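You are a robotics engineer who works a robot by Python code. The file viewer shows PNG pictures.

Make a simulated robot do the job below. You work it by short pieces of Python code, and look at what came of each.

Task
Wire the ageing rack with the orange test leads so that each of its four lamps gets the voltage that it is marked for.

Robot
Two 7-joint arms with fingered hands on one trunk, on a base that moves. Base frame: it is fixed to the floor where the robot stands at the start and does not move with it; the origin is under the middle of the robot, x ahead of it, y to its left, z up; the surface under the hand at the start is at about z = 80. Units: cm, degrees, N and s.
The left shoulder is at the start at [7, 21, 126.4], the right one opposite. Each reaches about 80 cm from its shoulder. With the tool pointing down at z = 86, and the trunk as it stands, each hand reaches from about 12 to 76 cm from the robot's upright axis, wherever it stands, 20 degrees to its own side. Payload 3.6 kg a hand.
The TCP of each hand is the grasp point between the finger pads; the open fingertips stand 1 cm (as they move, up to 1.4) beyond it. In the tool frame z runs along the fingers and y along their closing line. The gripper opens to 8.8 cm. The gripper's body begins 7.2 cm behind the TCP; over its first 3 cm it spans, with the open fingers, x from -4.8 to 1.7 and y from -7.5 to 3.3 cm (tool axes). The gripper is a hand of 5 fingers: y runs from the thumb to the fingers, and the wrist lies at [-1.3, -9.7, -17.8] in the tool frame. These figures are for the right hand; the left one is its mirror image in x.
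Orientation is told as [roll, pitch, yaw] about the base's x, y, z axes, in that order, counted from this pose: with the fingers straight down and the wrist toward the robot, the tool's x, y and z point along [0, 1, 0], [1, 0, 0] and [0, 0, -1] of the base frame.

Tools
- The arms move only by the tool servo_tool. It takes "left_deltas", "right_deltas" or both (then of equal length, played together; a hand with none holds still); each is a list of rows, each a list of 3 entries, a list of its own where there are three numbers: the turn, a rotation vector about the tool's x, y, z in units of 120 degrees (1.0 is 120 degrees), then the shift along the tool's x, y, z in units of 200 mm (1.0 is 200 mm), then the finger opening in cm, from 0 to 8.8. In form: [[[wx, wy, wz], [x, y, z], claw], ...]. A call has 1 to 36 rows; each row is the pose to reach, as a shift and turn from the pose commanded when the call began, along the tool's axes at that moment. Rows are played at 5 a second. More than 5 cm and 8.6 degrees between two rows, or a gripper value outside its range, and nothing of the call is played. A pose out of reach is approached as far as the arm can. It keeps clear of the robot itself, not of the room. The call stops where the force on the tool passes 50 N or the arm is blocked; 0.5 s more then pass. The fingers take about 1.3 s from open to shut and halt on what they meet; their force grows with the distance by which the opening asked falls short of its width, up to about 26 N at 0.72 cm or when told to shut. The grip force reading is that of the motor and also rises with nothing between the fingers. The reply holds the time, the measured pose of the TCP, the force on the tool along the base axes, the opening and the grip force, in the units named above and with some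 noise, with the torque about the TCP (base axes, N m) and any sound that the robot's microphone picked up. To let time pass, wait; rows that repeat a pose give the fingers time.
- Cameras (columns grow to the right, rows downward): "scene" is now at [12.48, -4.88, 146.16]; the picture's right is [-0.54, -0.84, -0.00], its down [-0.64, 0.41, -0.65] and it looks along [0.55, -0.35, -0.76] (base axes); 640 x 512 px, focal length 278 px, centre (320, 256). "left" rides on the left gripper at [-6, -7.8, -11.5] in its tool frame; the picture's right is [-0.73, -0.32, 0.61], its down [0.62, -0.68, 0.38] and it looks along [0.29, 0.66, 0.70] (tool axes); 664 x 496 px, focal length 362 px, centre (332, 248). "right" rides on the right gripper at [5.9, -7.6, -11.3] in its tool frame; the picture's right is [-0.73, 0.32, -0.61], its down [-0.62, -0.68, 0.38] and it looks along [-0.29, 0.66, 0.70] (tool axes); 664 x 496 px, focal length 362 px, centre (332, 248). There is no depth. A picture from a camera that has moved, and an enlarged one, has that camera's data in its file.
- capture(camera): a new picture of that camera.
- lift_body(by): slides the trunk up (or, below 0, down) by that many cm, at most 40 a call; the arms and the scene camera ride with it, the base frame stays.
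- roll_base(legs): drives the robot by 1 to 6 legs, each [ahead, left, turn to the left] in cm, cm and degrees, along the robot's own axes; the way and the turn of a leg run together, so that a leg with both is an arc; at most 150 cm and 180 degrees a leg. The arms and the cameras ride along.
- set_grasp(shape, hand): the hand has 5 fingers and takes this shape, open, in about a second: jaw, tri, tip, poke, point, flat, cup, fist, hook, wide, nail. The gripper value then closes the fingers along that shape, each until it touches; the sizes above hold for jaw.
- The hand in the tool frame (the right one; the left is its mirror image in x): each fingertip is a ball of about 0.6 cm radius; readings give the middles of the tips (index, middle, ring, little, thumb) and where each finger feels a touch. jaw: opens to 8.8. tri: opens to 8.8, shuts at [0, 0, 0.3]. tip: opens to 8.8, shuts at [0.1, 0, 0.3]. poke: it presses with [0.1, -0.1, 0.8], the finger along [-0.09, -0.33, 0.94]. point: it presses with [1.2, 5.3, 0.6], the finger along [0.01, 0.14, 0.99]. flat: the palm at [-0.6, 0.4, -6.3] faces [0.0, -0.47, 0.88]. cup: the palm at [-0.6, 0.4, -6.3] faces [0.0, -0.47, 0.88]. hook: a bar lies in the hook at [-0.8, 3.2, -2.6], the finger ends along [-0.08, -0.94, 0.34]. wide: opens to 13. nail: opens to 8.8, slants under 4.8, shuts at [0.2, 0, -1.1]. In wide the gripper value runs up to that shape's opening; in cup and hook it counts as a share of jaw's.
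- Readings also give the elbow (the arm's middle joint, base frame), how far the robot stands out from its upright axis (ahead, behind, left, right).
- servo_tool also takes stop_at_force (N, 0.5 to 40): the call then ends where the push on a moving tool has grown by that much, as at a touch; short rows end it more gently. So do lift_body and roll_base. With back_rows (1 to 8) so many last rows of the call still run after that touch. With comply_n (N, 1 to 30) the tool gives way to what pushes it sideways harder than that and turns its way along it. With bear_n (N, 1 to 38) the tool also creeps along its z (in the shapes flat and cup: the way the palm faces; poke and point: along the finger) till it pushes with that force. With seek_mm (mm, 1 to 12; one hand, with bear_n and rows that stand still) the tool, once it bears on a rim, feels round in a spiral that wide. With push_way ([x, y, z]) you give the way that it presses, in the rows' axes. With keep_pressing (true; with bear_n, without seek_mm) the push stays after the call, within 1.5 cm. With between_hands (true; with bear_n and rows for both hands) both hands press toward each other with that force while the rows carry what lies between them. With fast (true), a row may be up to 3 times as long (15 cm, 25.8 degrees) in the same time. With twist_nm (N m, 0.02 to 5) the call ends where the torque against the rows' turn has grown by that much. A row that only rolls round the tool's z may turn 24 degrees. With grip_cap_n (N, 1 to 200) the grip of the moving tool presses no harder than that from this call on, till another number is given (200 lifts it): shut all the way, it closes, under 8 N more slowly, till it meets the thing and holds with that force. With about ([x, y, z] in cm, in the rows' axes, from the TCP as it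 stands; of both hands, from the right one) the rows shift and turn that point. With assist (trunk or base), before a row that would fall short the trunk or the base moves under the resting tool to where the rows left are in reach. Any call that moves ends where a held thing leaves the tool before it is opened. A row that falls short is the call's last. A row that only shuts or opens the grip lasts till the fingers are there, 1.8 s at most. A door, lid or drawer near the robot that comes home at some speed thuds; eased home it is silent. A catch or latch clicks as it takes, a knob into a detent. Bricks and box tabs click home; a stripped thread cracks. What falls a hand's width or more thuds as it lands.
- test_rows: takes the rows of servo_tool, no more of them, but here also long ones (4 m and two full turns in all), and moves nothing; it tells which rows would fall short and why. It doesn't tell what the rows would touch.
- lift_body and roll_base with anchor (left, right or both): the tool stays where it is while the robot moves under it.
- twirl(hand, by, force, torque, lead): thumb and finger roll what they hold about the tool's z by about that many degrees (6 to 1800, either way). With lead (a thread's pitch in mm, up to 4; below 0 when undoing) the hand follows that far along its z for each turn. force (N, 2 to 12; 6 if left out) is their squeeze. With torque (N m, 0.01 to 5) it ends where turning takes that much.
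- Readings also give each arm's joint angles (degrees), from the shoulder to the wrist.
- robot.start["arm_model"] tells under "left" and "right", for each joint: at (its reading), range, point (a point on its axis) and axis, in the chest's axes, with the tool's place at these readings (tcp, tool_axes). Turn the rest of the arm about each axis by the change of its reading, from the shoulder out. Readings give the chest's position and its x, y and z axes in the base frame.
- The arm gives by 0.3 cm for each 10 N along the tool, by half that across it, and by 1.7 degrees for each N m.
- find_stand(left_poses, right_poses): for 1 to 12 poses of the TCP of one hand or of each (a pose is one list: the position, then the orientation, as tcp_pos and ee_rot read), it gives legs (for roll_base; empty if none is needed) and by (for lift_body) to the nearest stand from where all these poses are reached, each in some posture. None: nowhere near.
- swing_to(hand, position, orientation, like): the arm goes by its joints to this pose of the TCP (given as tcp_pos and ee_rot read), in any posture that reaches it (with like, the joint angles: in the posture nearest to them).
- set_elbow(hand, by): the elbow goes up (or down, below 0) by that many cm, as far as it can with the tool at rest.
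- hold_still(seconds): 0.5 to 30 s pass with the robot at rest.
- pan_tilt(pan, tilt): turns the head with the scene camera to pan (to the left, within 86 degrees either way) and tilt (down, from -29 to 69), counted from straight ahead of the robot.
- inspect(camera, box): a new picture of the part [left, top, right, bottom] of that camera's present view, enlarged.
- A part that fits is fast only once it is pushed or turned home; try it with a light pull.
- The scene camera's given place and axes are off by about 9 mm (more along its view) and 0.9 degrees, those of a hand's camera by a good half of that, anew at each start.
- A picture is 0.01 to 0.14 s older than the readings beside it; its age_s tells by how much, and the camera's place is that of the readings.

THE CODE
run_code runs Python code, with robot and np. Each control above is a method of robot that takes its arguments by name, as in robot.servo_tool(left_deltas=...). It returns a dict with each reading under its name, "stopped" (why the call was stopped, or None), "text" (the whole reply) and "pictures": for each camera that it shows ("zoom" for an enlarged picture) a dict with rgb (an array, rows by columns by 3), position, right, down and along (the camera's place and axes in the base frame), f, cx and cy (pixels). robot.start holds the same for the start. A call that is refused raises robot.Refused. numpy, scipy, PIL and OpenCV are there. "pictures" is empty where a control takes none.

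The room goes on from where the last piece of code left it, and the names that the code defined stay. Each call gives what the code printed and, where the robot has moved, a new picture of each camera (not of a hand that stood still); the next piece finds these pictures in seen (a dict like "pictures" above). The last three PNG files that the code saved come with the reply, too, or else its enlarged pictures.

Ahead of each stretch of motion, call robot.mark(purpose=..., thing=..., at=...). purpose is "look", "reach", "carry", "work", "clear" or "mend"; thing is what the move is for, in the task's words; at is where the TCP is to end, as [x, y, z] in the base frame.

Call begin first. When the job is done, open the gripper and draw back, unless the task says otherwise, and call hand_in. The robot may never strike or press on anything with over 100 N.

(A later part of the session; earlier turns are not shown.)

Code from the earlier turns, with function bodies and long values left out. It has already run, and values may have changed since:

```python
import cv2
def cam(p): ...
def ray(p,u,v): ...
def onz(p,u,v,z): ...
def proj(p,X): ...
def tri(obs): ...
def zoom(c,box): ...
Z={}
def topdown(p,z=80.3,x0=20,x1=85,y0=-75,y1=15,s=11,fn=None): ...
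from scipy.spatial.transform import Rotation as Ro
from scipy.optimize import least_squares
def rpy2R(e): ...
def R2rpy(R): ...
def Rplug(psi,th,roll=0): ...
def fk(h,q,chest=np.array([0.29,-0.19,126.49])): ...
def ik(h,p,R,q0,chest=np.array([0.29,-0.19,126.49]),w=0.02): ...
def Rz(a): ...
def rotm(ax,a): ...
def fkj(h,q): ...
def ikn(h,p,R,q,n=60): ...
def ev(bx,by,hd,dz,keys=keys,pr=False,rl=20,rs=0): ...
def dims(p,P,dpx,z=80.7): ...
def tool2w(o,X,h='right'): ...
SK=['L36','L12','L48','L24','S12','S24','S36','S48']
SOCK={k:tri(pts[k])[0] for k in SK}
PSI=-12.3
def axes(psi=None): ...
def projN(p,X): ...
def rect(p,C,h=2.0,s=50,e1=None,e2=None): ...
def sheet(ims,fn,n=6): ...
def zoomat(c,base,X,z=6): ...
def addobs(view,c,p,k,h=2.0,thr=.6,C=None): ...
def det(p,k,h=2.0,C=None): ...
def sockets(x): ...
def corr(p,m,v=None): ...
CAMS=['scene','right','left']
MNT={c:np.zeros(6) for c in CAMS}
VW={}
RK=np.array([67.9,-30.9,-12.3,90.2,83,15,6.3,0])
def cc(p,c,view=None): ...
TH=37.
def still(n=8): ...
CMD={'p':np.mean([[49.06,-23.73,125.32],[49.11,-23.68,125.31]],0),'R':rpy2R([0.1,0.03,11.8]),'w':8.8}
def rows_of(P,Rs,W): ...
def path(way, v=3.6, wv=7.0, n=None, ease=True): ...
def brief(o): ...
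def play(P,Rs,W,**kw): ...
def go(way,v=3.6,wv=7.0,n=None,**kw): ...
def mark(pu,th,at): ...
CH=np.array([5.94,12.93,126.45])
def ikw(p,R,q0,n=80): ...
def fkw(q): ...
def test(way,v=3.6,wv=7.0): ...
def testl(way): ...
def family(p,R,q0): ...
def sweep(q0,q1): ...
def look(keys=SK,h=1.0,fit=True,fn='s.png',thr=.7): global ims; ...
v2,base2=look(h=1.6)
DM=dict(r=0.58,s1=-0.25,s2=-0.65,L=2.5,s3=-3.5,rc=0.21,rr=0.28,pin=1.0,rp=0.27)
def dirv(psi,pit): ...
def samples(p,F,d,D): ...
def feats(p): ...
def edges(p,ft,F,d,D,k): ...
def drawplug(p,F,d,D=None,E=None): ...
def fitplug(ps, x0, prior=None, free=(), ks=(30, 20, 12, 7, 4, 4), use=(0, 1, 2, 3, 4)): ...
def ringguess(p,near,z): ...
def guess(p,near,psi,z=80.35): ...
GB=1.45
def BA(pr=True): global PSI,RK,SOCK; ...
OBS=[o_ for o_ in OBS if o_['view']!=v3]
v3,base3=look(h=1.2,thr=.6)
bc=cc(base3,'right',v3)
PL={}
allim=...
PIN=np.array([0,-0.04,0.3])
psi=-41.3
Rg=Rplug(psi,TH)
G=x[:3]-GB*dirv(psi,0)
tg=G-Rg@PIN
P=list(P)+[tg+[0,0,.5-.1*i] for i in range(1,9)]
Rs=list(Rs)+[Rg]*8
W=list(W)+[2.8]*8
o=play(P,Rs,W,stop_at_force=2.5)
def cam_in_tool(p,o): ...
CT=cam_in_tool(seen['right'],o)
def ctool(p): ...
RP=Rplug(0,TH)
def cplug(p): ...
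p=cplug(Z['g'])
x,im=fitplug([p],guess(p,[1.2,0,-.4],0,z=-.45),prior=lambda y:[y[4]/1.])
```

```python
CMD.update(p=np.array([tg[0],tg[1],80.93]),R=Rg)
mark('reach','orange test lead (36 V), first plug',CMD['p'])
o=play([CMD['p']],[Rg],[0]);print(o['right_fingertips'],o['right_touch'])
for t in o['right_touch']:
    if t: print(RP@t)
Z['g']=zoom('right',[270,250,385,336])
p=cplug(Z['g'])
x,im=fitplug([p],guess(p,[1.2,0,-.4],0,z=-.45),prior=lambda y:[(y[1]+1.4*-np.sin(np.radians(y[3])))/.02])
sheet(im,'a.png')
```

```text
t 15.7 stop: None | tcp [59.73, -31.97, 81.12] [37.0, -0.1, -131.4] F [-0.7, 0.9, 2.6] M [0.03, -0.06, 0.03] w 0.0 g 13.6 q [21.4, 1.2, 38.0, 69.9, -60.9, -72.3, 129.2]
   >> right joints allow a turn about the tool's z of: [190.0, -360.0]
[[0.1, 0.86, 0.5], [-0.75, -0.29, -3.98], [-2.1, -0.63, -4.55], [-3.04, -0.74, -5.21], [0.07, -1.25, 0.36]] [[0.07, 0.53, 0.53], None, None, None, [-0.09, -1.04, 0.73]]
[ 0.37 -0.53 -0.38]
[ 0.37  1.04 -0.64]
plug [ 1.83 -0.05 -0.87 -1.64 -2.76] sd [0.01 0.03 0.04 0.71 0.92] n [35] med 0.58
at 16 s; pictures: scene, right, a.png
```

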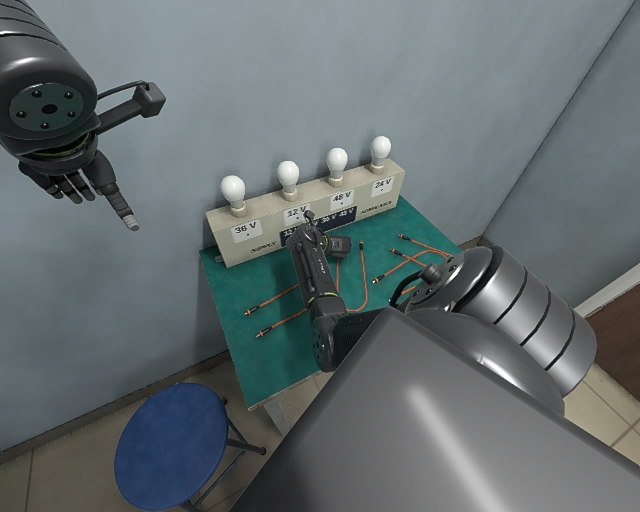

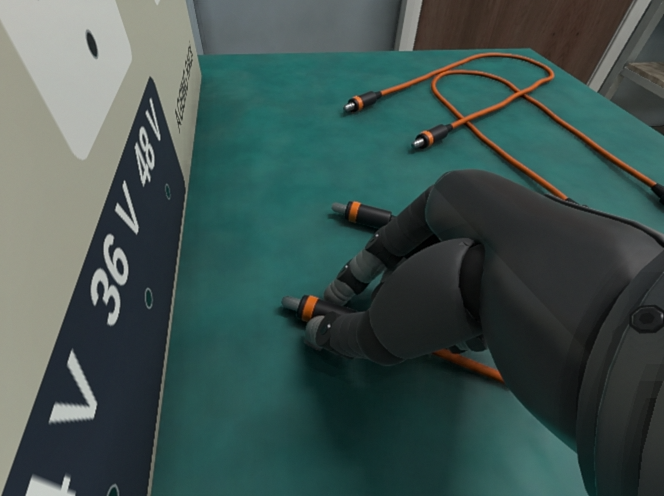

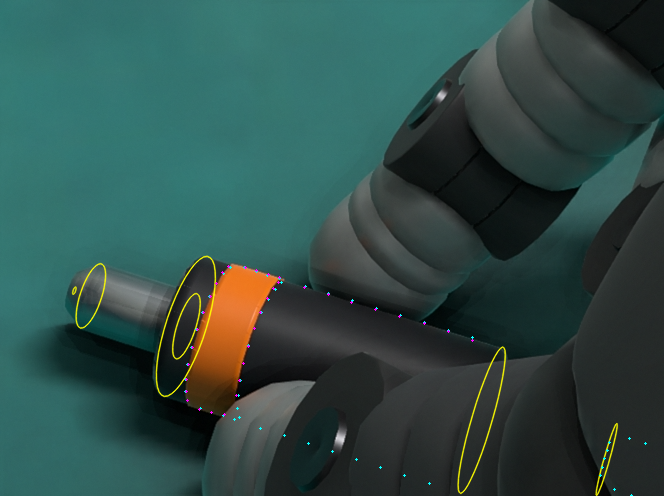

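```python
a,b,up=axes();CMD['w']=0
HOLD=dict(F=np.array([1.83,0.2,-0.5]),psi=0,pit=0)
def pose_for(k,gap,roll=0,off=np.zeros(3)):
    # tool pose that puts the held plug on the socket's axis, its pin tip `gap` cm before the face
    a,b,up=axes();Rh=Rz(HOLD['psi'])@Ro.from_euler('y',-HOLD['pit'],degrees=True).as_matrix()
    Rw=Rz(PSI)@Ro.from_euler('x',roll,degrees=True).as_matrix()@Rh.T
    return SOCK[k]+off-(gap+DM['pin'])*a-Rw@HOLD['F'],Rw@RP
p0=CMD['p']
for roll in(-10,0,15,30):
    p1,R1=pose_for('L36',1.5,roll);p2,_=pose_for('L36',-1,roll);p3,_=pose_for('L36',3,roll)
    print(roll,p1,end=' ');testl([(p0+[0,0,3],Rg,0),(np.array([62,-20,89.]),Rplug(-25,TH,roll/2),0),(p1,R1,0),(p2,R1,0),(p3+[0,0,2],R1,0)])
```

```text
-10 [67.67 -7.84 90.76] right hand would fall short: row 3, 5 (row 3: the arm would meet the robot's body; short by 6.2 cm and 7.0 degrees; the last pose is in reach with the trunk moved by 10.0 cm; with assist the robot looks for a place from which the rows are in reach)
0 [67.66 -7.93 90.73] right hand would fall short: row 3, 5 (row 3: the arm would meet the robot's body; short by 6.0 cm and 6.0 degrees; the last pose is in reach with the trunk moved by 5.0 cm; with assist the robot looks for a place from which the rows are in reach)
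15 [67.63 -8.05 90.66] right hand would fall short: row 3, 5 (row 3: the arm would meet the robot's body; short by 6.2 cm and 7.0 degrees; the last pose is in reach with the trunk moved by -5.0 cm; with assist the robot looks for a place from which the rows are in reach)
30 [67.61 -8.14 90.57] right hand would fall short: row 4, 5 (row 4: the arm would meet the other arm; short by 0.9 cm and 0.0 degrees; another posture of the arm reaches the last pose; with assist the robot looks for a place from which the rows are in reach)
at 16 s; pictures: scene
```

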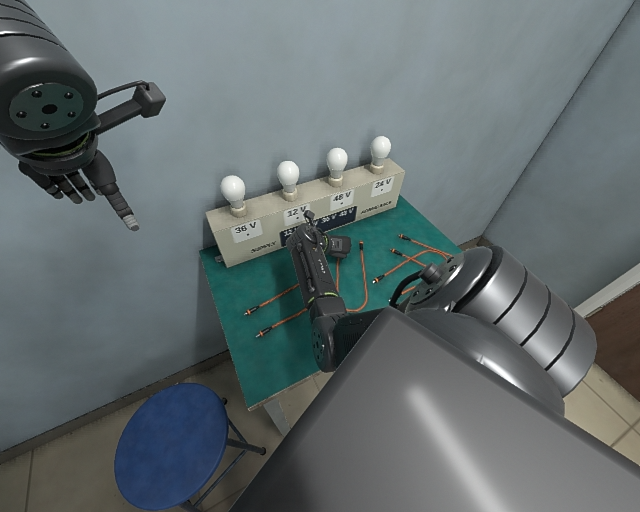

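```python
mark('carry','orange test lead (36 V), first plug',CMD['p']+[0,0,7])
o=robot.lift_body(by=7);brief(o);CMD['p']=CMD['p']+[0,0,7];CH=CH+[0,0,7];print(o['chest position'],o['right_fingertips'],o['right_touch'])
p0=CMD['p']
for roll in(0,15,30):
    p1,R1=pose_for('L36',1.5,roll);p2,_=pose_for('L36',-1,roll);p3,_=pose_for('L36',3,roll)
    print(roll,p1,end=' ');testl([(np.array([63,-20,90.]),Rplug(-25,TH,roll/2),0),(p1,R1,0),(p2,R1,0),(p3+[0,0,2],R1,0)])
Z['g']=zoom('right',[270,250,385,336])
p=cplug(Z['g'])
yc=-(o['right_fingertips'][0][1]+o['right_fingertips'][4][1])/2
x,im=fitplug([p],guess(p,[1.2,0,-.4],0,z=-.45),prior=lambda y:[(y[1]-1.4*np.sin(np.radians(y[3]))-yc)/.02])
x2,im2=fitplug([p],x)
sheet(im+im2,'a.png')
```

```text
t 17.2 stop: None | tcp [59.77, -32.04, 88.04] [36.9, -0.1, -131.4] F [1.0, -0.3, -0.3] M [0.0, -0.01, -0.03] w 0.34 g 26.0 q [21.4, 1.2, 38.1, 69.8, -61.0, -72.2, 129.2]
Traceback (most recent call last):
  File "code30", line 2, in <module>
    o=robot.lift_body(by=7);brief(o);CMD['p']=CMD['p']+[0,0,7];CH=CH+[0,0,7];print(o['chest position'],o['right_fingertips'],o['right_touch'])
                                                                                                                             ~^^^^^^^^^^^^^^^
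KeyError: 'right_touch'
at 17 s; pictures: scene, right, left
```

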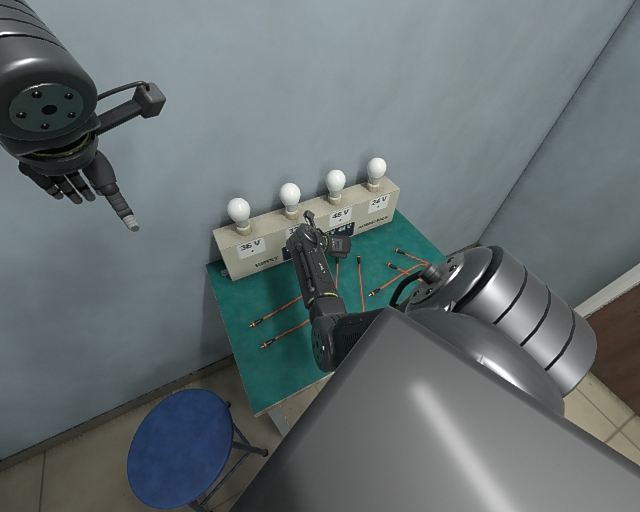

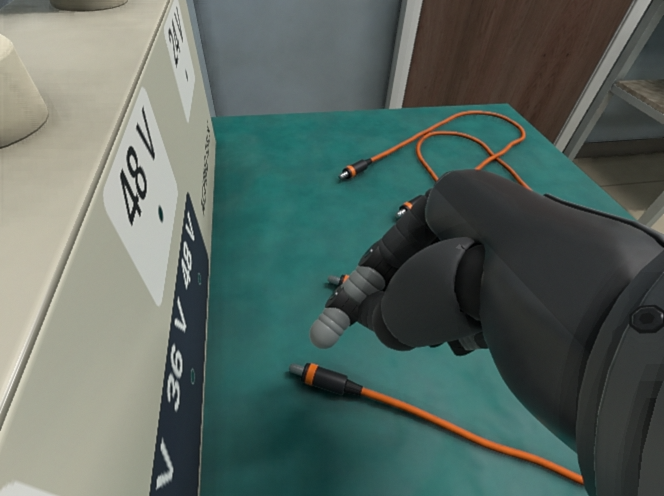

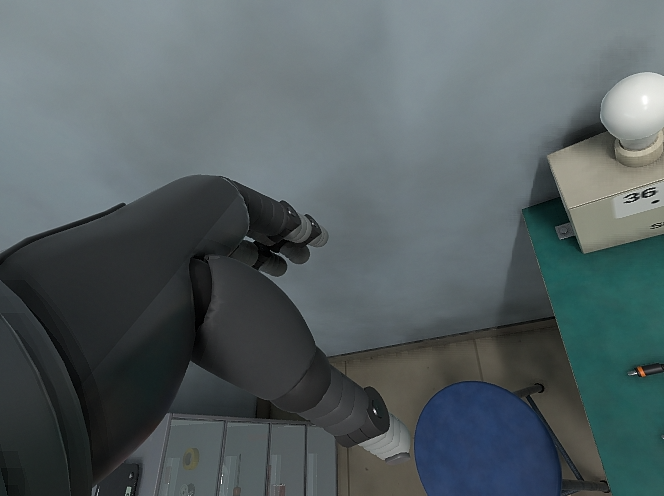

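```python
print(o['text'])
Z['g']=zoom('right',[270,230,470,410])
```

```text
time: 17.2
left_tcp_pos: [55.71, 13.3, 129.36]
left_ee_rot: [0.1, 0.1, 11.8]
left_force: [0.5, -0.8, 0.0]
left_moment: [0.01, 0.0, 0.02]
left_gripper_width: 8.76
left_grasp_force: 0.0
left_shape: jaw
left_fingertips: [[-0.45, 4.91, 0.14], [0.92, 5.08, 0.29], [2.3, 4.87, 0.05], [3.66, 4.85, -1.6], [-0.02, -4.94, 0.1]]
left_joint angles: [121.8, 3.4, -98.9, 91.8, 84.4, -81.0, 89.2]
left_elbow: [34.16, 39.51, 149.09]
right_tcp_pos: [59.77, -32.04, 88.04]
right_ee_rot: [36.9, -0.1, -131.4]
right_force: [1.0, -0.3, -0.3]
right_moment: [0.0, -0.01, -0.03]
right_gripper_width: 0.34
right_grasp_force: 26.0
right_shape: tip
right_fingertips: [[0.61, -2.03, -0.93], [-0.67, 0.04, -4.4], [-2.22, -0.58, -5.05], [-3.0, -0.7, -5.62], [-0.31, 1.21, -0.72]]
right_joint angles: [21.4, 1.2, 38.1, 69.8, -61.0, -72.2, 129.2]
right_elbow: [30.61, -5.74, 105.7]
trunk travel left (down, up): [-87.0, 7.0]
robot x, y, heading: [5.73, 12.87, 11.8]
stands out: [55.4, 26.7, 26.9, 56.5]
chest position: [6.05, 13.06, 133.26]
chest axes: [[0.9788, 0.2047, -0.0029], [-0.2047, 0.9788, 0.0012], [0.003, -0.0006, 1.0]]
head pan, tilt: [-49.9, 50.0]
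at 17 s; pictures: 128_zoom.png
```

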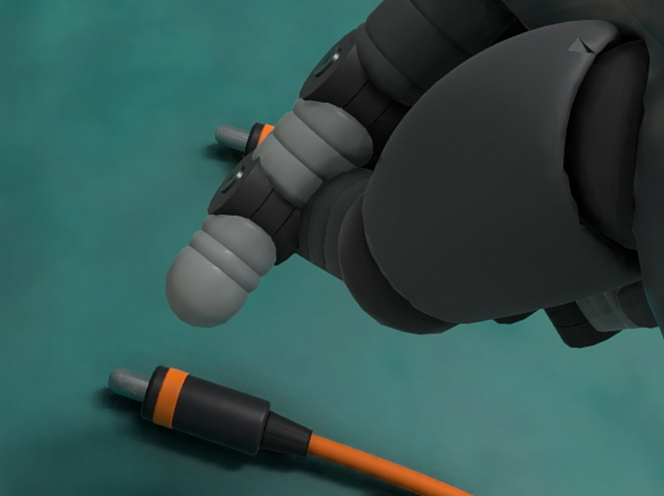

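```python
v5,base5=look(h=1.0,thr=.6)
ZP=80.40
def onbench(near,psi,view,base,z=None):
    z=z or ZP
    bc=cc(base,'right',view);near=np.array(near,float);d=np.linalg.norm(near-bc['position'])
    p=cc(zoomat('right',bc,near,float(np.clip(d/4.2,3,6))),'right',view)
    x,im=fitplug([p],guess(p,near+1.0*dirv(psi,0),psi,z),prior=lambda y:[(y[2]-z)/.005,(y[4]-.5)/.3])
    return x,im[0]
x,im=onbench([60,-31.5,80.4],-41,v5,base5);sheet([im],'a.png');PL['B1']=x
```

```text
rack [ 67.4  -30.57 -11.63  90.25  82.97  14.98   6.39] sd [0.07 0.07 0.13 0.2  0.21] | right mount [-0.37  0.17 -1.32 -0.1  -0.1   0.12] | last view [ 0.06 -0.03  0.03 -0.05 -0.01 -0.01]
res rms 0.005 max 0.013 [] cost 11.9 57
plug [ 61.   -32.94  80.4  -40.17   0.4 ] sd [0.01 0.01 0.01 0.3  0.35] n [46] med 0.56
at 17 s; pictures: s.png, a.png
```

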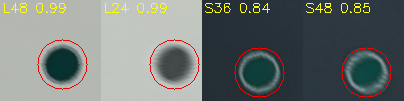

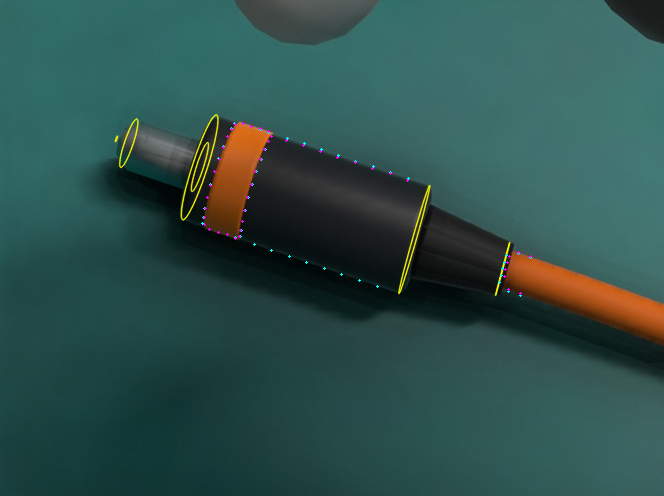

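```python
x=PL['B1'];psi=float(x[3]);Rg=Rplug(psi,TH);d=dirv(psi,0)
PINP=np.array([0.35,0.05,0])  # pinch point ahead of / left of the TCP, in the plug frame
def grasp_pose(x,z=80.85,gb=1.45):
    psi=x[3];t=x[:3]-gb*dirv(psi,0)-Rz(psi)@PINP;t[2]=z;return t,Rplug(psi,TH)
tg,Rg=grasp_pose(x)
mark('mend','orange test lead (36 V), first plug',tg)
P,Rs,W=path([(tg+[0,0,2.5],Rg,2.6)],v=1.3);o=play(P,Rs,[2.6]*len(P));print(o['right_fingertips'])
ft=o['right_fingertips']
if ft[0][1]>1.5 and ft[4][1]<-1.5:
    o=play([tg+[0,0,h] for h in(1.6,.8,.35,.1,0)],[Rg]*5,[2.6]*5);print(o['right_fingertips'],o.get('right_touch'))
    Z['g0']=zoom('right',[270,250,400,380])
    o=play([tg]*3,[Rg]*3,[0]*3,grip_cap_n=7);print(o['right_fingertips'],o.get('right_touch'))
    Z['g']=zoom('right',[270,255,390,365])
```

```text
t 18.9 stop: None | tcp [59.63, -31.74, 83.4] [36.7, -0.2, -130.4] F [0.0, 0.6, 0.0] M [-0.05, 0.02, -0.01] w 2.64 g 0.1 q [21.7, 3.3, 37.5, 58.6, -62.5, -66.9, 137.6]
   >> right joints allow a turn about the tool's z of: [180.0, -360.0]
[[0.03, 1.92, 0.28], [-0.76, -0.29, -3.98], [-2.19, -0.57, -4.62], [-3.11, -0.66, -5.21], [0.0, -1.93, 0.21]]
t 20.0 stop: None | tcp [59.5, -31.87, 81.03] [36.7, -0.2, -130.4] F [-0.4, 1.2, 1.1] M [0.01, -0.05, 0.03] w 2.64 g 0.0 q [23.0, 5.3, 36.7, 50.3, -64.0, -64.1, 143.6]
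   >> right joints allow a turn about the tool's z of: [180.0, -190.0]
[[0.03, 1.92, 0.28], [-0.76, -0.29, -3.98], [-2.19, -0.57, -4.62], [-3.11, -0.66, -5.21], [0.0, -1.93, 0.21]] [None, None, None, None, [-0.41, -2.07, 0.93]]
t 21.4 stop: None | tcp [59.51, -31.89, 80.99] [36.7, -0.1, -130.4] F [-0.5, 0.4, 2.6] M [-0.02, -0.03, 0.01] w 0.65 g 3.5 q [23.0, 5.3, 36.8, 50.2, -64.0, -64.1, 143.6]
   >> right joints allow a turn about the tool's z of: [180.0, -190.0]
[[0.09, 0.84, 0.38], [-0.78, -0.3, -4.22], [-2.05, -0.59, -4.87], [-3.06, -0.74, -5.4], [0.11, -1.18, 0.24]] [[-0.06, 0.38, 0.36], None, None, None, [0.0, -0.58, 0.37]]
at 21 s; pictures: scene, right, 137_zoom.png, 139_zoom.png
```

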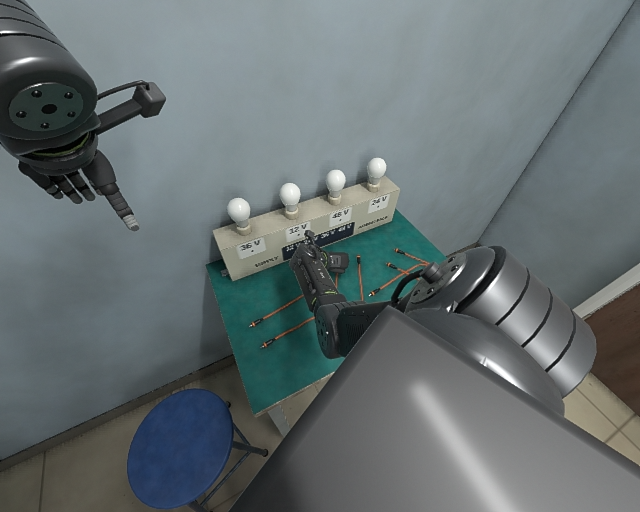

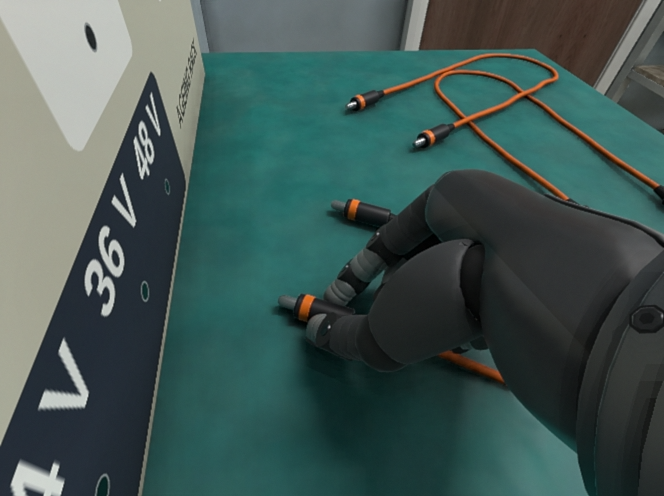

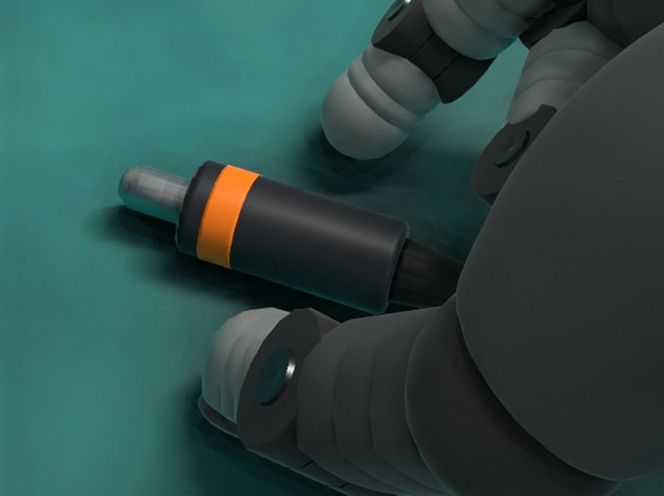

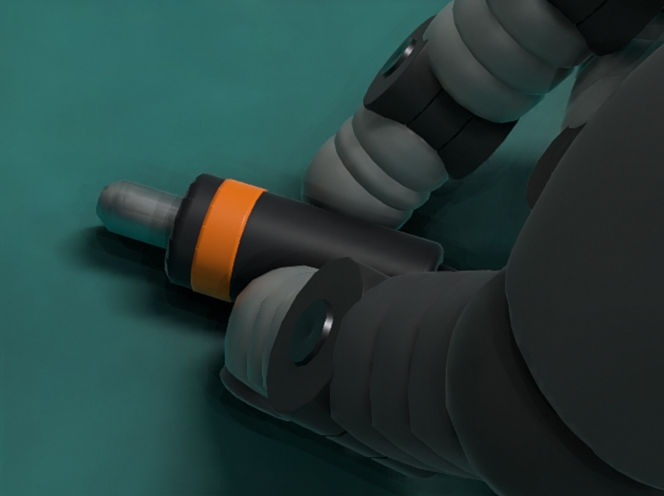

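```python
mark('carry','orange test lead (36 V), first plug',tg+[0,0,3])
o=play([tg+[0,0,h] for h in(0.1,.5,1.2,2.1,3.)],[Rg]*5,[0]*5,grip_cap_n=7);print(o['right_fingertips'],o.get('right_touch'))
Z['g']=zoom('right',[265,255,380,341])
```

```text
t 23.0 stop: None | tcp [59.72, -31.88, 83.91] [36.6, -0.1, -130.4] F [-0.4, 0.4, -0.5] M [-0.03, 0.0, 0.01] w 0.73 g 3.1 q [21.5, 3.1, 37.6, 60.1, -62.1, -67.4, 136.3]
   >> right joints allow a turn about the tool's z of: [180.0, -360.0]
[[0.07, 0.7, 0.41], [-0.74, -0.3, -4.5], [-2.1, -0.56, -5.13], [-2.97, -0.61, -5.61], [0.09, -1.15, 0.19]] [[-0.05, 0.47, 0.36], None, None, None, [0.02, -0.69, 0.44]]
at 24 s; pictures: scene, right, 142_zoom.png
```

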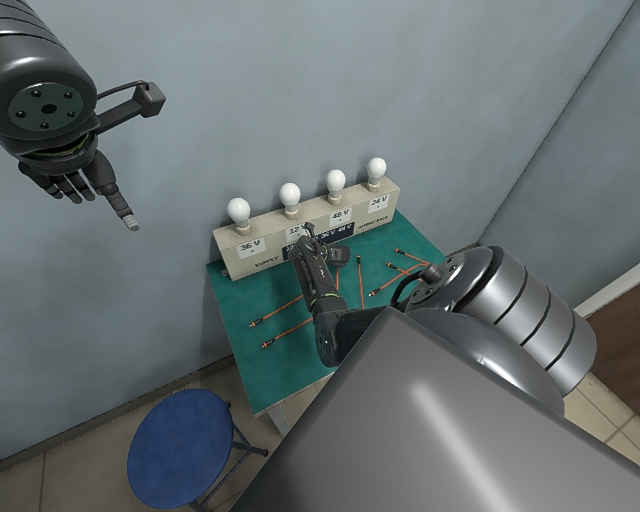

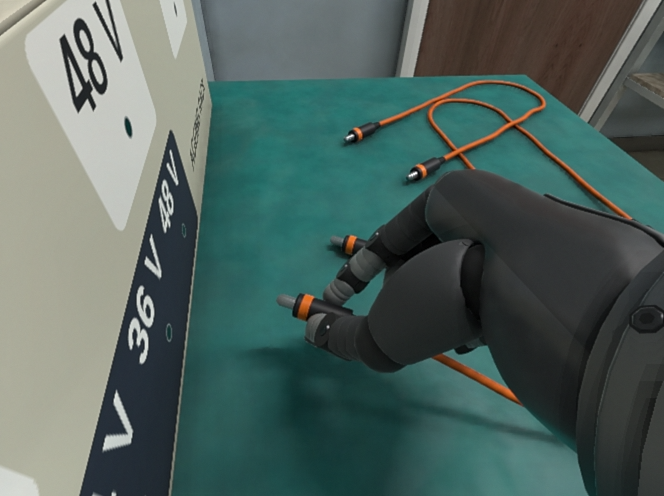

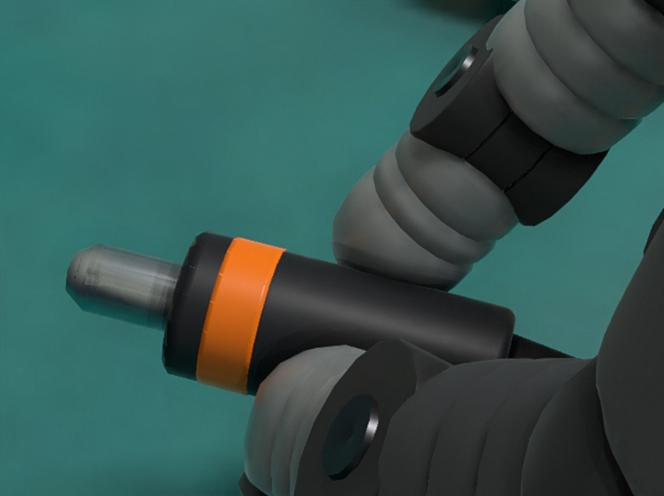

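```python
p=cplug(Z['g0'])
x0=guess(p,[1.2,0,-.4],0,z=-.53)
xa,ima=fitplug([p],x0,prior=lambda y:[(y[2]+.53)/.005,(y[4]-.5)/.2],free=('r','s2'),use=(0,1,2))
p=cplug(Z['g']);x0=guess(p,[1.2,0,-.4],0,z=-.45)
xb,imb=fitplug([p],x0,prior=lambda y:[(y[1]-1.45*np.sin(np.radians(y[3]))-.13)/.02],free=('r','s2'),use=(0,1,2))
sheet(ima+imb,'a.png')
HOLD.update(F=xb[:3],psi=0,pit=0)
for roll in(0,15,30):
    p1,R1=pose_for('L36',1.5,roll);p2,_=pose_for('L36',-1,roll);p3,_=pose_for('L36',3,roll)
    print(roll,p1,end=' ');testl([(np.array([62,-22,89.]),Rplug(-25,TH,roll/2),0),(p1,R1,0),(p2,R1,0),(p3+[0,0,2],R1,0)])
```

```text
plug [ 1.95  0.08 -0.53  0.1   0.5   0.58 -0.67] sd [0.01 0.01 0.   0.41 0.2 ] n [38] med 0.21
plug [ 1.96  0.26 -0.53  5.22  3.69  0.57 -0.66] sd [0.01 0.02 0.04 0.5  0.87] n [36] med 0.23
0 [67.5  -7.93 90.78] every row is in reach
15 [67.48 -8.06 90.69] every row is in reach
30 [67.46 -8.16 90.57] every row is in reach
at 24 s; pictures: scene, a.png
```

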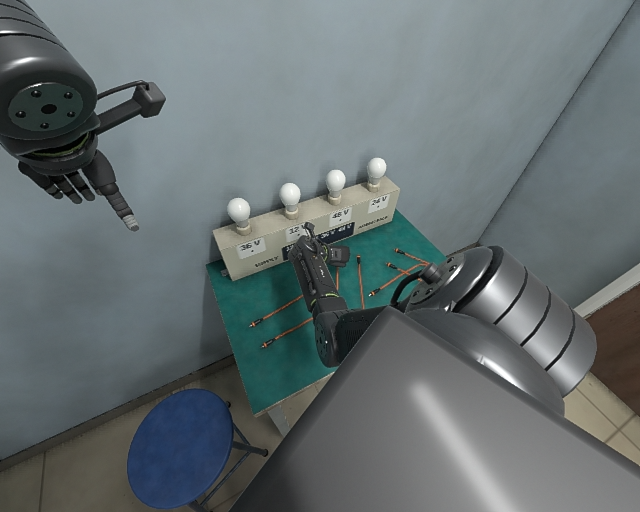

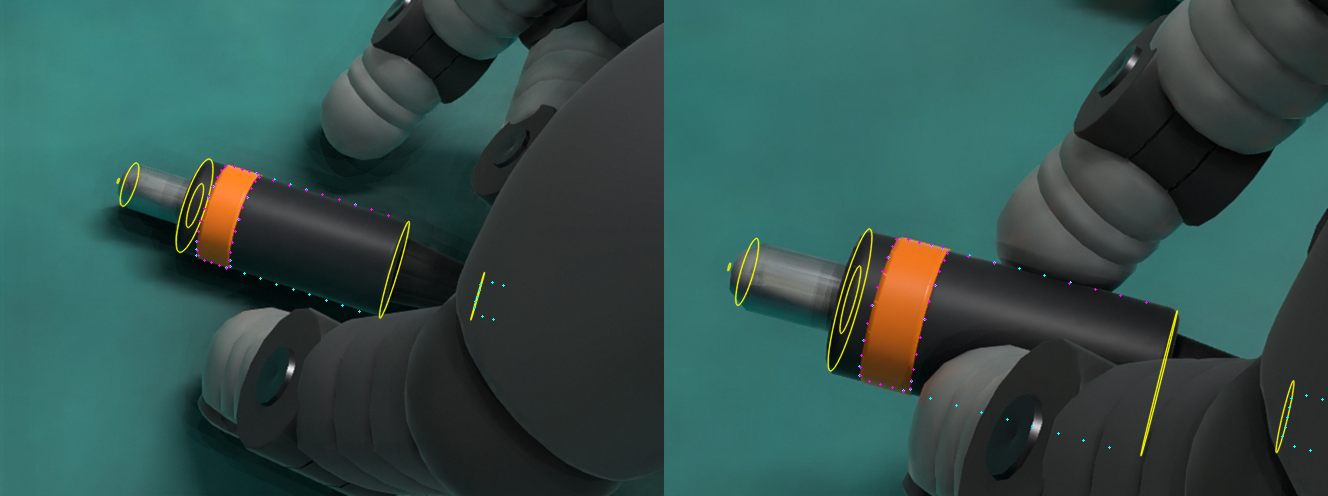

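```python
DM.update(r=.577,s2=-.67)
def sethold(x): HOLD.update(F=x[:3].copy(),psi=float(x[3]),pit=float(x[4]))
sethold(xb)
def held(o,x0=None,show=True,yw=.05):
    z=zoom('right',[262,255,377,341]);p=cplug(z)
    t=o.get('right_touch');ft=o['right_fingertips']
    yc=-((ft[0][1]-.55)+(ft[4][1]+.68))/2
    x0=guess(p,[1.4,0,-.4],0,z=-.5) if x0 is None else x0
    x,im=fitplug([p],x0,prior=lambda y:[(y[1]-(y[0]-.4)*np.tan(np.radians(y[3]))-yc)/yw],use=(0,1,2))
    print('yc',round(yc,2),'touch',t and (t[0],t[4]))
    return x,im[0],z
def rel(k,x,view,base):
    # pin tip against the socket: (gap, left, up) and the plug's angles against the socket's axis
    cw=cc(base,'right',view);cp=cplug(base)
    Rc=np.stack([cw[n] for n in('right','down','along')],1)@np.stack([cp[n] for n in('right','down','along')],1).T
    d=Rc@dirv(*x[3:5]);tip=cw['position']+Rc@(x[:3]-cp['position'])+DM['pin']*d
    a,b,up=axes();e=tip-SOCK[k]
    r=np.array([-e@a,e@b,e@up,np.degrees(np.arctan2(d@b,d@a)),np.degrees(np.arcsin(d[2]))]);print(k,'gap,left,up,yaw,pitch',r);return r
p1,R1=pose_for('L36',1.5)
mark('carry','orange test lead (36 V), first plug',p1)
o=go([(np.array([62.5,-21,89.]),Rplug(-26,TH),0),(p1,R1,0)],v=2.4,grip_cap_n=7)
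v,base=look(h=.9,thr=.6)
x,im,z=held(o);sheet([im],'a.png');r=rel('L36',x,v,base)
```

```text
t 27.0 stop: None | tcp [67.52, -7.92, 91.03] [33.4, -0.3, -106.9] F [0.7, 0.5, 0.2] M [0.0, 0.01, 0.0] w 0.76 g 3.3 q [24.0, -9.0, 10.2, 70.2, -59.6, -81.5, 126.3]
   >> right joints allow a turn about the tool's z of: [0.0, -170.0]
rack [ 67.38 -30.56 -11.57  90.26  82.98  14.97   6.39] sd [0.06 0.07 0.11 0.2  0.21] | right mount [-0.35  0.16 -1.33 -0.09 -0.13  0.08] | last view [ 0.04  0.    0.02 -0.01 -0.02 -0.  ]
res rms 0.004 max 0.013 [] cost 12.3 59
plug [ 2.01  0.12 -0.43  0.71 10.99] sd [0.01 0.03 0.05 0.57 1.  ] n [36] med 0.31
yc 0.11 touch ([0.03, 0.44, 0.38], [0.1, -0.64, 0.45])
L36 gap,left,up,yaw,pitch [ 1.61 -0.28  0.31 -4.68  7.27]
at 28 s; pictures: scene, right, s.png, a.png
```

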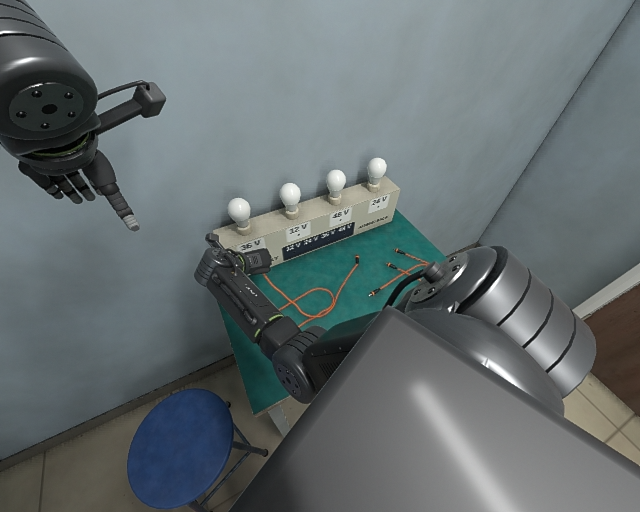

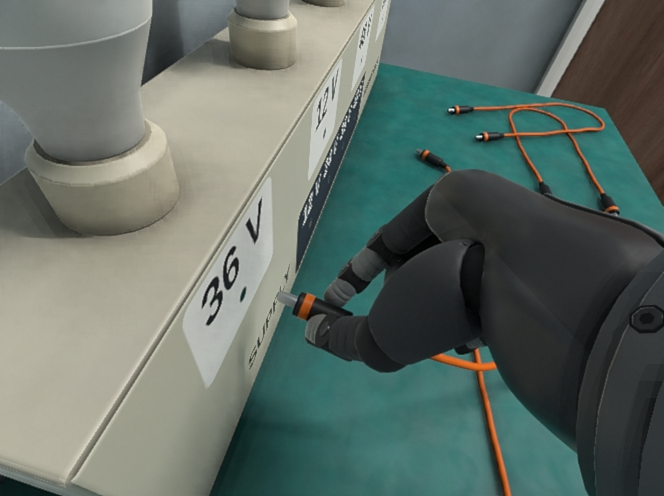

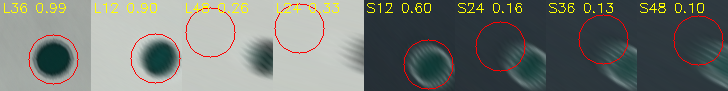

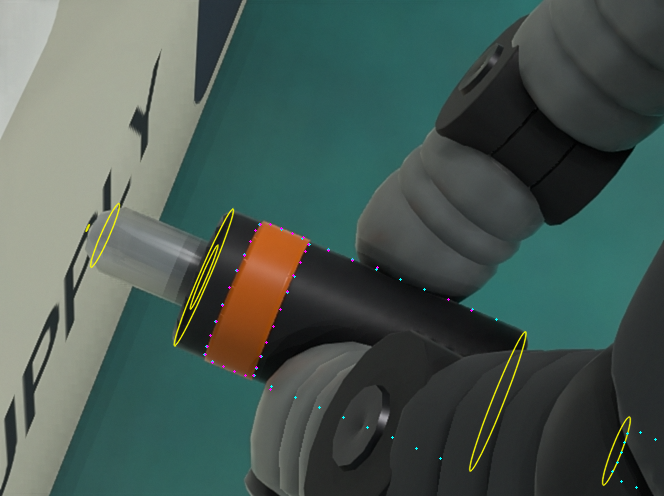

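```python
sethold(x)
for roll in(-10,0,10,20,30):
    p1,R1=pose_for('L36',.5,roll);p2,_=pose_for('L36',-1.1,roll);p3,_=pose_for('L36',3,roll)
    print(roll,p1,R2rpy(R1),end=' ');testl([(p1,R1,0),(p2,R1,0),(p3+[0,-1,2],R1,0)])
```

```text
-10 [68.57 -7.83 91.07] [  26.14  -10.14 -102.28] right hand would fall short: row 3 (row 3: the arm would meet the robot's body; short by 1.7 cm and 0.0 degrees; the last pose is in reach with the trunk moved by 5.0 cm; with assist the robot looks for a place from which the rows are in reach)
0 [68.54 -7.97 91.06] [  26.02   -0.14 -102.27] right hand would fall short: row 3 (row 3: the arm would meet the robot's body; short by 1.2 cm and 0.0 degrees; the last pose is in reach with the trunk moved by 5.0 cm; with assist the robot looks for a place from which the rows are in reach)
10 [68.51 -8.11 91.03] [  25.89    9.86 -102.28] right hand would fall short: row 3 (row 3: the arm would meet the robot's body; short by 1.3 cm and 0.0 degrees; the last pose is in reach with the trunk moved by 5.0 cm; with assist the robot looks for a place from which the rows are in reach)
20 [68.49 -8.24 90.98] [  25.76   19.86 -102.32] right hand would fall short: row 3 (row 3: the arm would meet the robot's body; short by 1.3 cm and 0.0 degrees; the last pose is in reach with the trunk moved by -5.0 cm; with assist the robot looks for a place from which the rows are in reach)
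30 [68.46 -8.35 90.91] [  25.61   29.86 -102.38] right hand would fall short: row 3 (row 3: the arm would meet the robot's body; short by 1.3 cm and 0.0 degrees; another posture of the arm reaches the last pose; with assist the robot looks for a place from which the rows are in reach)
at 28 s; pictures: scene
```

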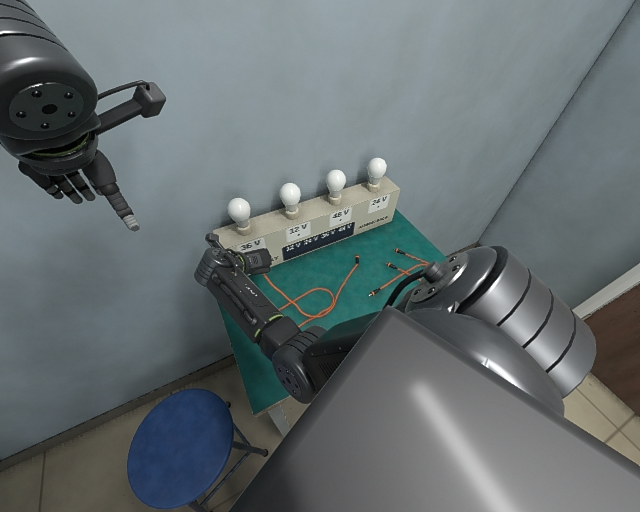

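```python
p1,R1=pose_for('L36',.5)
mark('carry','orange test lead (36 V), first plug',p1)
o=go([(p1,R1,0)],v=.6,wv=3.5,grip_cap_n=7)
def check(k,o,keys=None):
    v,base=look(keys or [k],h=.9,thr=.6,fn=None)
    x,im,z=held(o,np.r_[HOLD['F'],HOLD['psi'],HOLD['pit']]);r=rel(k,x,v,base)
    zz=zoom('right',[235,250,350,336]);pw=cc(zz,'right',v);im2=zz['rgb'].copy();a,b,up=axes()
    cv2.line(im2,tuple(proj(pw,SOCK[k]).astype(int)),tuple(proj(pw,SOCK[k]-4*a).astype(int)),(255,0,0),1)
    sheet([im,im2],'a.png');return x,r
x,r=check('L36',o,['L36','L12','S12'])
```

```text
t 29.2 stop: None | tcp [68.53, -7.88, 91.17] [26.1, -0.1, -102.1] F [-0.2, -0.9, -0.2] M [-0.03, 0.04, -0.03] w 0.76 g 2.5 q [27.8, -9.5, 14.7, 68.0, -57.8, -81.2, 115.3]
   >> right joints allow a turn about the tool's z of: [20.0, -150.0]
rack [ 67.38 -30.56 -11.57  90.26  82.98  14.97   6.39] sd [0.06 0.07 0.11 0.2  0.21] | right mount [-0.35  0.16 -1.33 -0.09 -0.13  0.08] | last view [ 0.04  0.    0.02 -0.01 -0.02 -0.  ]
res rms 0.004 max 0.013 [] cost 12.3 59
plug [ 2.02  0.1  -0.42  0.84 13.06] sd [0.02 0.04 0.06 0.67 1.08] n [35] med 0.26
yc 0.11 touch ([0.02, 0.43, 0.41], [0.12, -0.7, 0.35])
L36 gap,left,up,yaw,pitch [ 0.78 -0.01  0.22  0.17  1.86]
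at 29 s; pictures: scene, right, a.png
```

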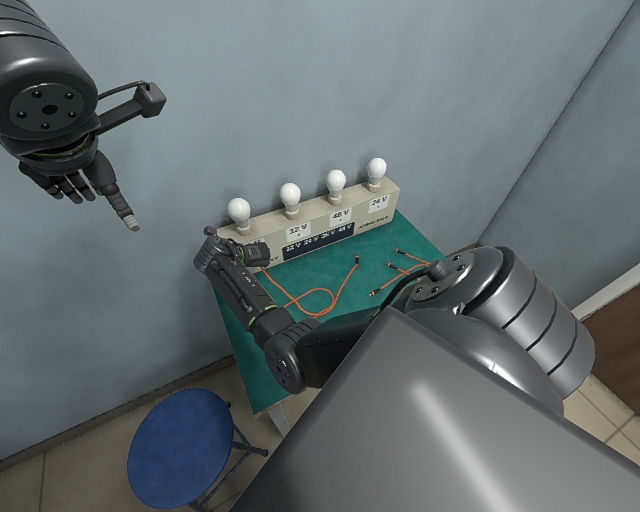

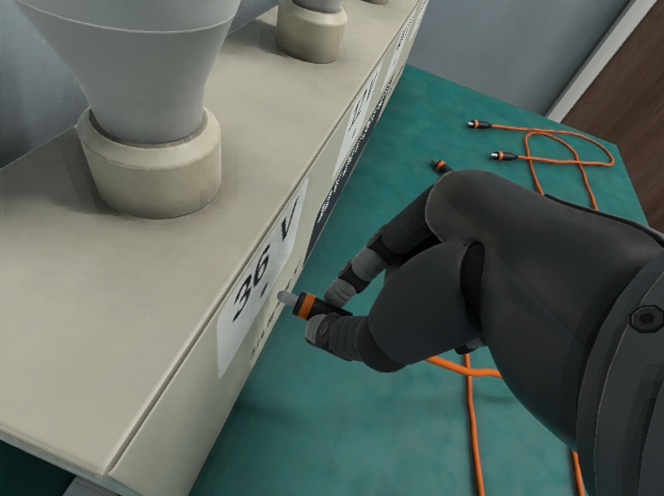

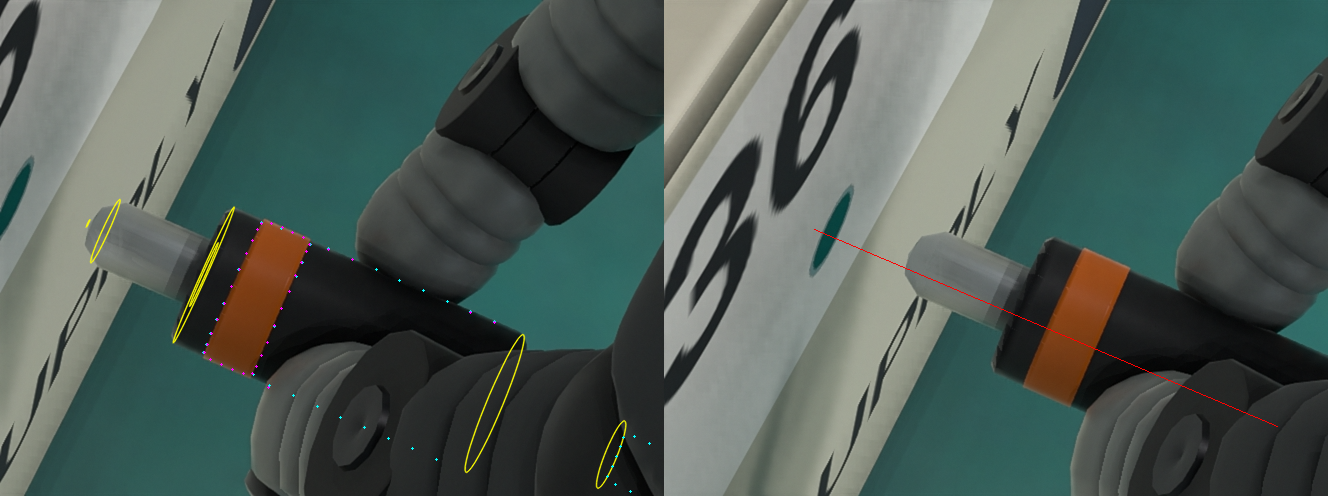

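```python
def det(p,k,h=None,C=None,R=45):
    a,b,up=axes();C=SOCK[k];u0=proj(p,C)
    t=np.linspace(0,6.283,24)[:,None];e=np.stack(projN(p,C+.55*(np.cos(t)*b+np.sin(t)*up)),1)
    hw=np.ceil(np.abs(e-u0).max(0)).astype(int)+3;ui=np.floor(u0).astype(int)
    U,V=np.meshgrid(ui[0]+(np.arange((2*hw[0]+1)*3)+.5)/3-hw[0],ui[1]+(np.arange((2*hw[1]+1)*3)+.5)/3-hw[1])
    D=p['along']+p['right']*((U-p['cx'])/p['f'])[...,None]+p['down']*((V-p['cy'])/p['f'])[...,None]
    X=p['position']+D*(((C-p['position'])@a)/(D@a))[...,None];rr=np.linalg.norm(X-C,axis=2)
    tp=np.where(rr<.32,30,np.where(rr<.39,125,185 if k[0]=='L' else 48)).astype('f4');tp=cv2.GaussianBlur(cv2.resize(tp,(2*hw[0]+1,2*hw[1]+1),interpolation=cv2.INTER_AREA),(0,0),1.)
    mk=cv2.dilate((cv2.resize(rr.astype('f4'),(2*hw[0]+1,2*hw[1]+1),interpolation=cv2.INTER_AREA)<.52).astype('u1'),np.ones((3,3),'u1'))
    pad=200;im=cv2.copyMakeBorder(p['rgb'],pad,pad,pad,pad,cv2.BORDER_REPLICATE)
    y0,x0=ui[1]-hw[1]-R+pad,ui[0]-hw[0]-R+pad
    sub=im[max(y0,0):y0+2*hw[1]+2*R+1,max(x0,0):x0+2*hw[0]+2*R+1]
    if sub.shape[0]<2*hw[1]+2*R+1 or sub.shape[1]<2*hw[0]+2*R+1: return u0,0,np.zeros((9,9,3),'u1')
    g=sub.astype('f4')@np.array([.6,.2,.2],'f4')
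    m=np.nan_to_num(cv2.matchTemplate(g,tp,cv2.TM_CCOEFF_NORMED,mask=mk),nan=0,posinf=0,neginf=0)
    m2=np.nan_to_num(cv2.matchTemplate(g,tp,cv2.TM_CCOEFF,mask=mk));m=m*(m2>.35*m2.max())
    i,j=np.unravel_index(m.argmax(),m.shape);di=dj=0
    if 0<i<m.shape[0]-1 and 0<j<m.shape[1]-1:
        di=.5*(m[i-1,j]-m[i+1,j])/(m[i-1,j]-2*m[i,j]+m[i+1,j]);dj=.5*(m[i,j-1]-m[i,j+1])/(m[i,j-1]-2*m[i,j]+m[i,j+1])
    uv=u0+[j+dj-R,i+di-R];sub=sub.copy()
    cv2.polylines(sub,[((e-u0+uv-[x0-pad,y0-pad]-.5)*8).astype('i4')],True,(255,0,0),1,cv2.LINE_AA,3);cv2.putText(sub,'%s %.2f'%(k,m.max()),(2,12),0,.45,(255,255,0),1)
    return uv,float(m.max()),sub
def check(k,o,keys=None):
    v,base=look(keys or [k],thr=.72,fn='s.png')
    x,im,z=held(o,np.r_[HOLD['F'],HOLD['psi'],HOLD['pit']]);r=rel(k,x,v,base)
    zz=zoom('right',[235,250,350,336]);pw=cc(zz,'right',v);im2=zz['rgb'].copy();a,b,up=axes()
    cv2.line(im2,tuple(proj(pw,SOCK[k]).astype(int)),tuple(proj(pw,SOCK[k]-4*a).astype(int)),(255,0,0),1)
    sheet([im,im2],'a.png');return x,r
x,r=check('L36',o,['L36','L12','S12'])
```

```text
rack [ 67.35 -30.53 -11.51  90.34  83.07  14.96   6.38] sd [0.06 0.06 0.1  0.19 0.2 ] | right mount [-0.32  0.12 -1.38 -0.1  -0.17  0.03] | last view [ 0.07 -0.02 -0.06  0.05 -0.04  0.02]
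res rms 0.004 max 0.013 [] cost 14.0 61
plug [ 2.    0.1  -0.36  0.87 13.06] sd [0.02 0.04 0.06 0.66 1.04] n [37] med 0.29
yc 0.11 touch ([0.02, 0.43, 0.41], [0.12, -0.7, 0.35])
L36 gap,left,up,yaw,pitch [ 0.64 -0.01  0.13  0.17  1.89]
at 29 s; pictures: s.png, a.png
```

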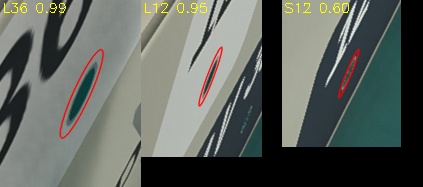

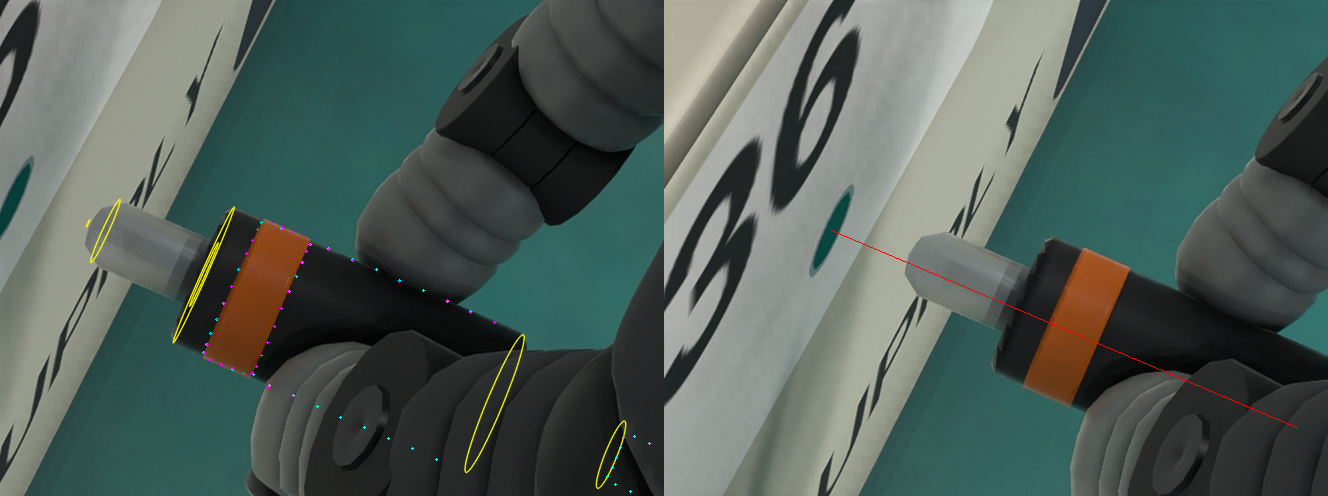

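```python
a,b,up=axes();p0=CMD['p']-.08*up;R1=CMD['R']
ds=[.25,.45,.6,.75,.9,1.05,1.2,1.35,1.5,1.65,1.75]
mark('work','orange test lead (36 V), first plug into the 36 V lamp socket',p0+1.65*a)
o=play([p0+d*a for d in ds],[R1]*len(ds),[0]*len(ds),grip_cap_n=7,stop_at_force=4)
print('advance',(np.array(o['right_tcp_pos'])-p0)@a,o['right_fingertips'],o.get('right_touch'))
Z['g']=zoom('right',[250,250,365,336])
```

```text
t 31.3 stop: stopped in row 9 (right hand): the held thing left the tool; the commanded pose is now the measured one | tcp [69.55, -8.12, 91.07] [26.1, -0.1, -102.1] F [-0.5, -0.4, -0.7] M [0.01, 0.0, 0.01] w 0.01 g 3.2 q [30.0, -8.6, 15.0, 64.5, -57.6, -80.4, 116.3]
   >> right joints allow a turn about the tool's z of: [100.0, -150.0]
   >> stopped in row 9 (right hand): the held thing left the tool; the commanded pose is now the measured one
advance 1.0182790188646744 [[0.08, 0.36, 0.41], [-0.69, -0.3, -4.02], [-2.03, -0.57, -4.69], [-3.08, -0.71, -5.25], [0.03, -0.59, 0.28]] None
at 31 s; pictures: scene, right, 181_zoom.png
```

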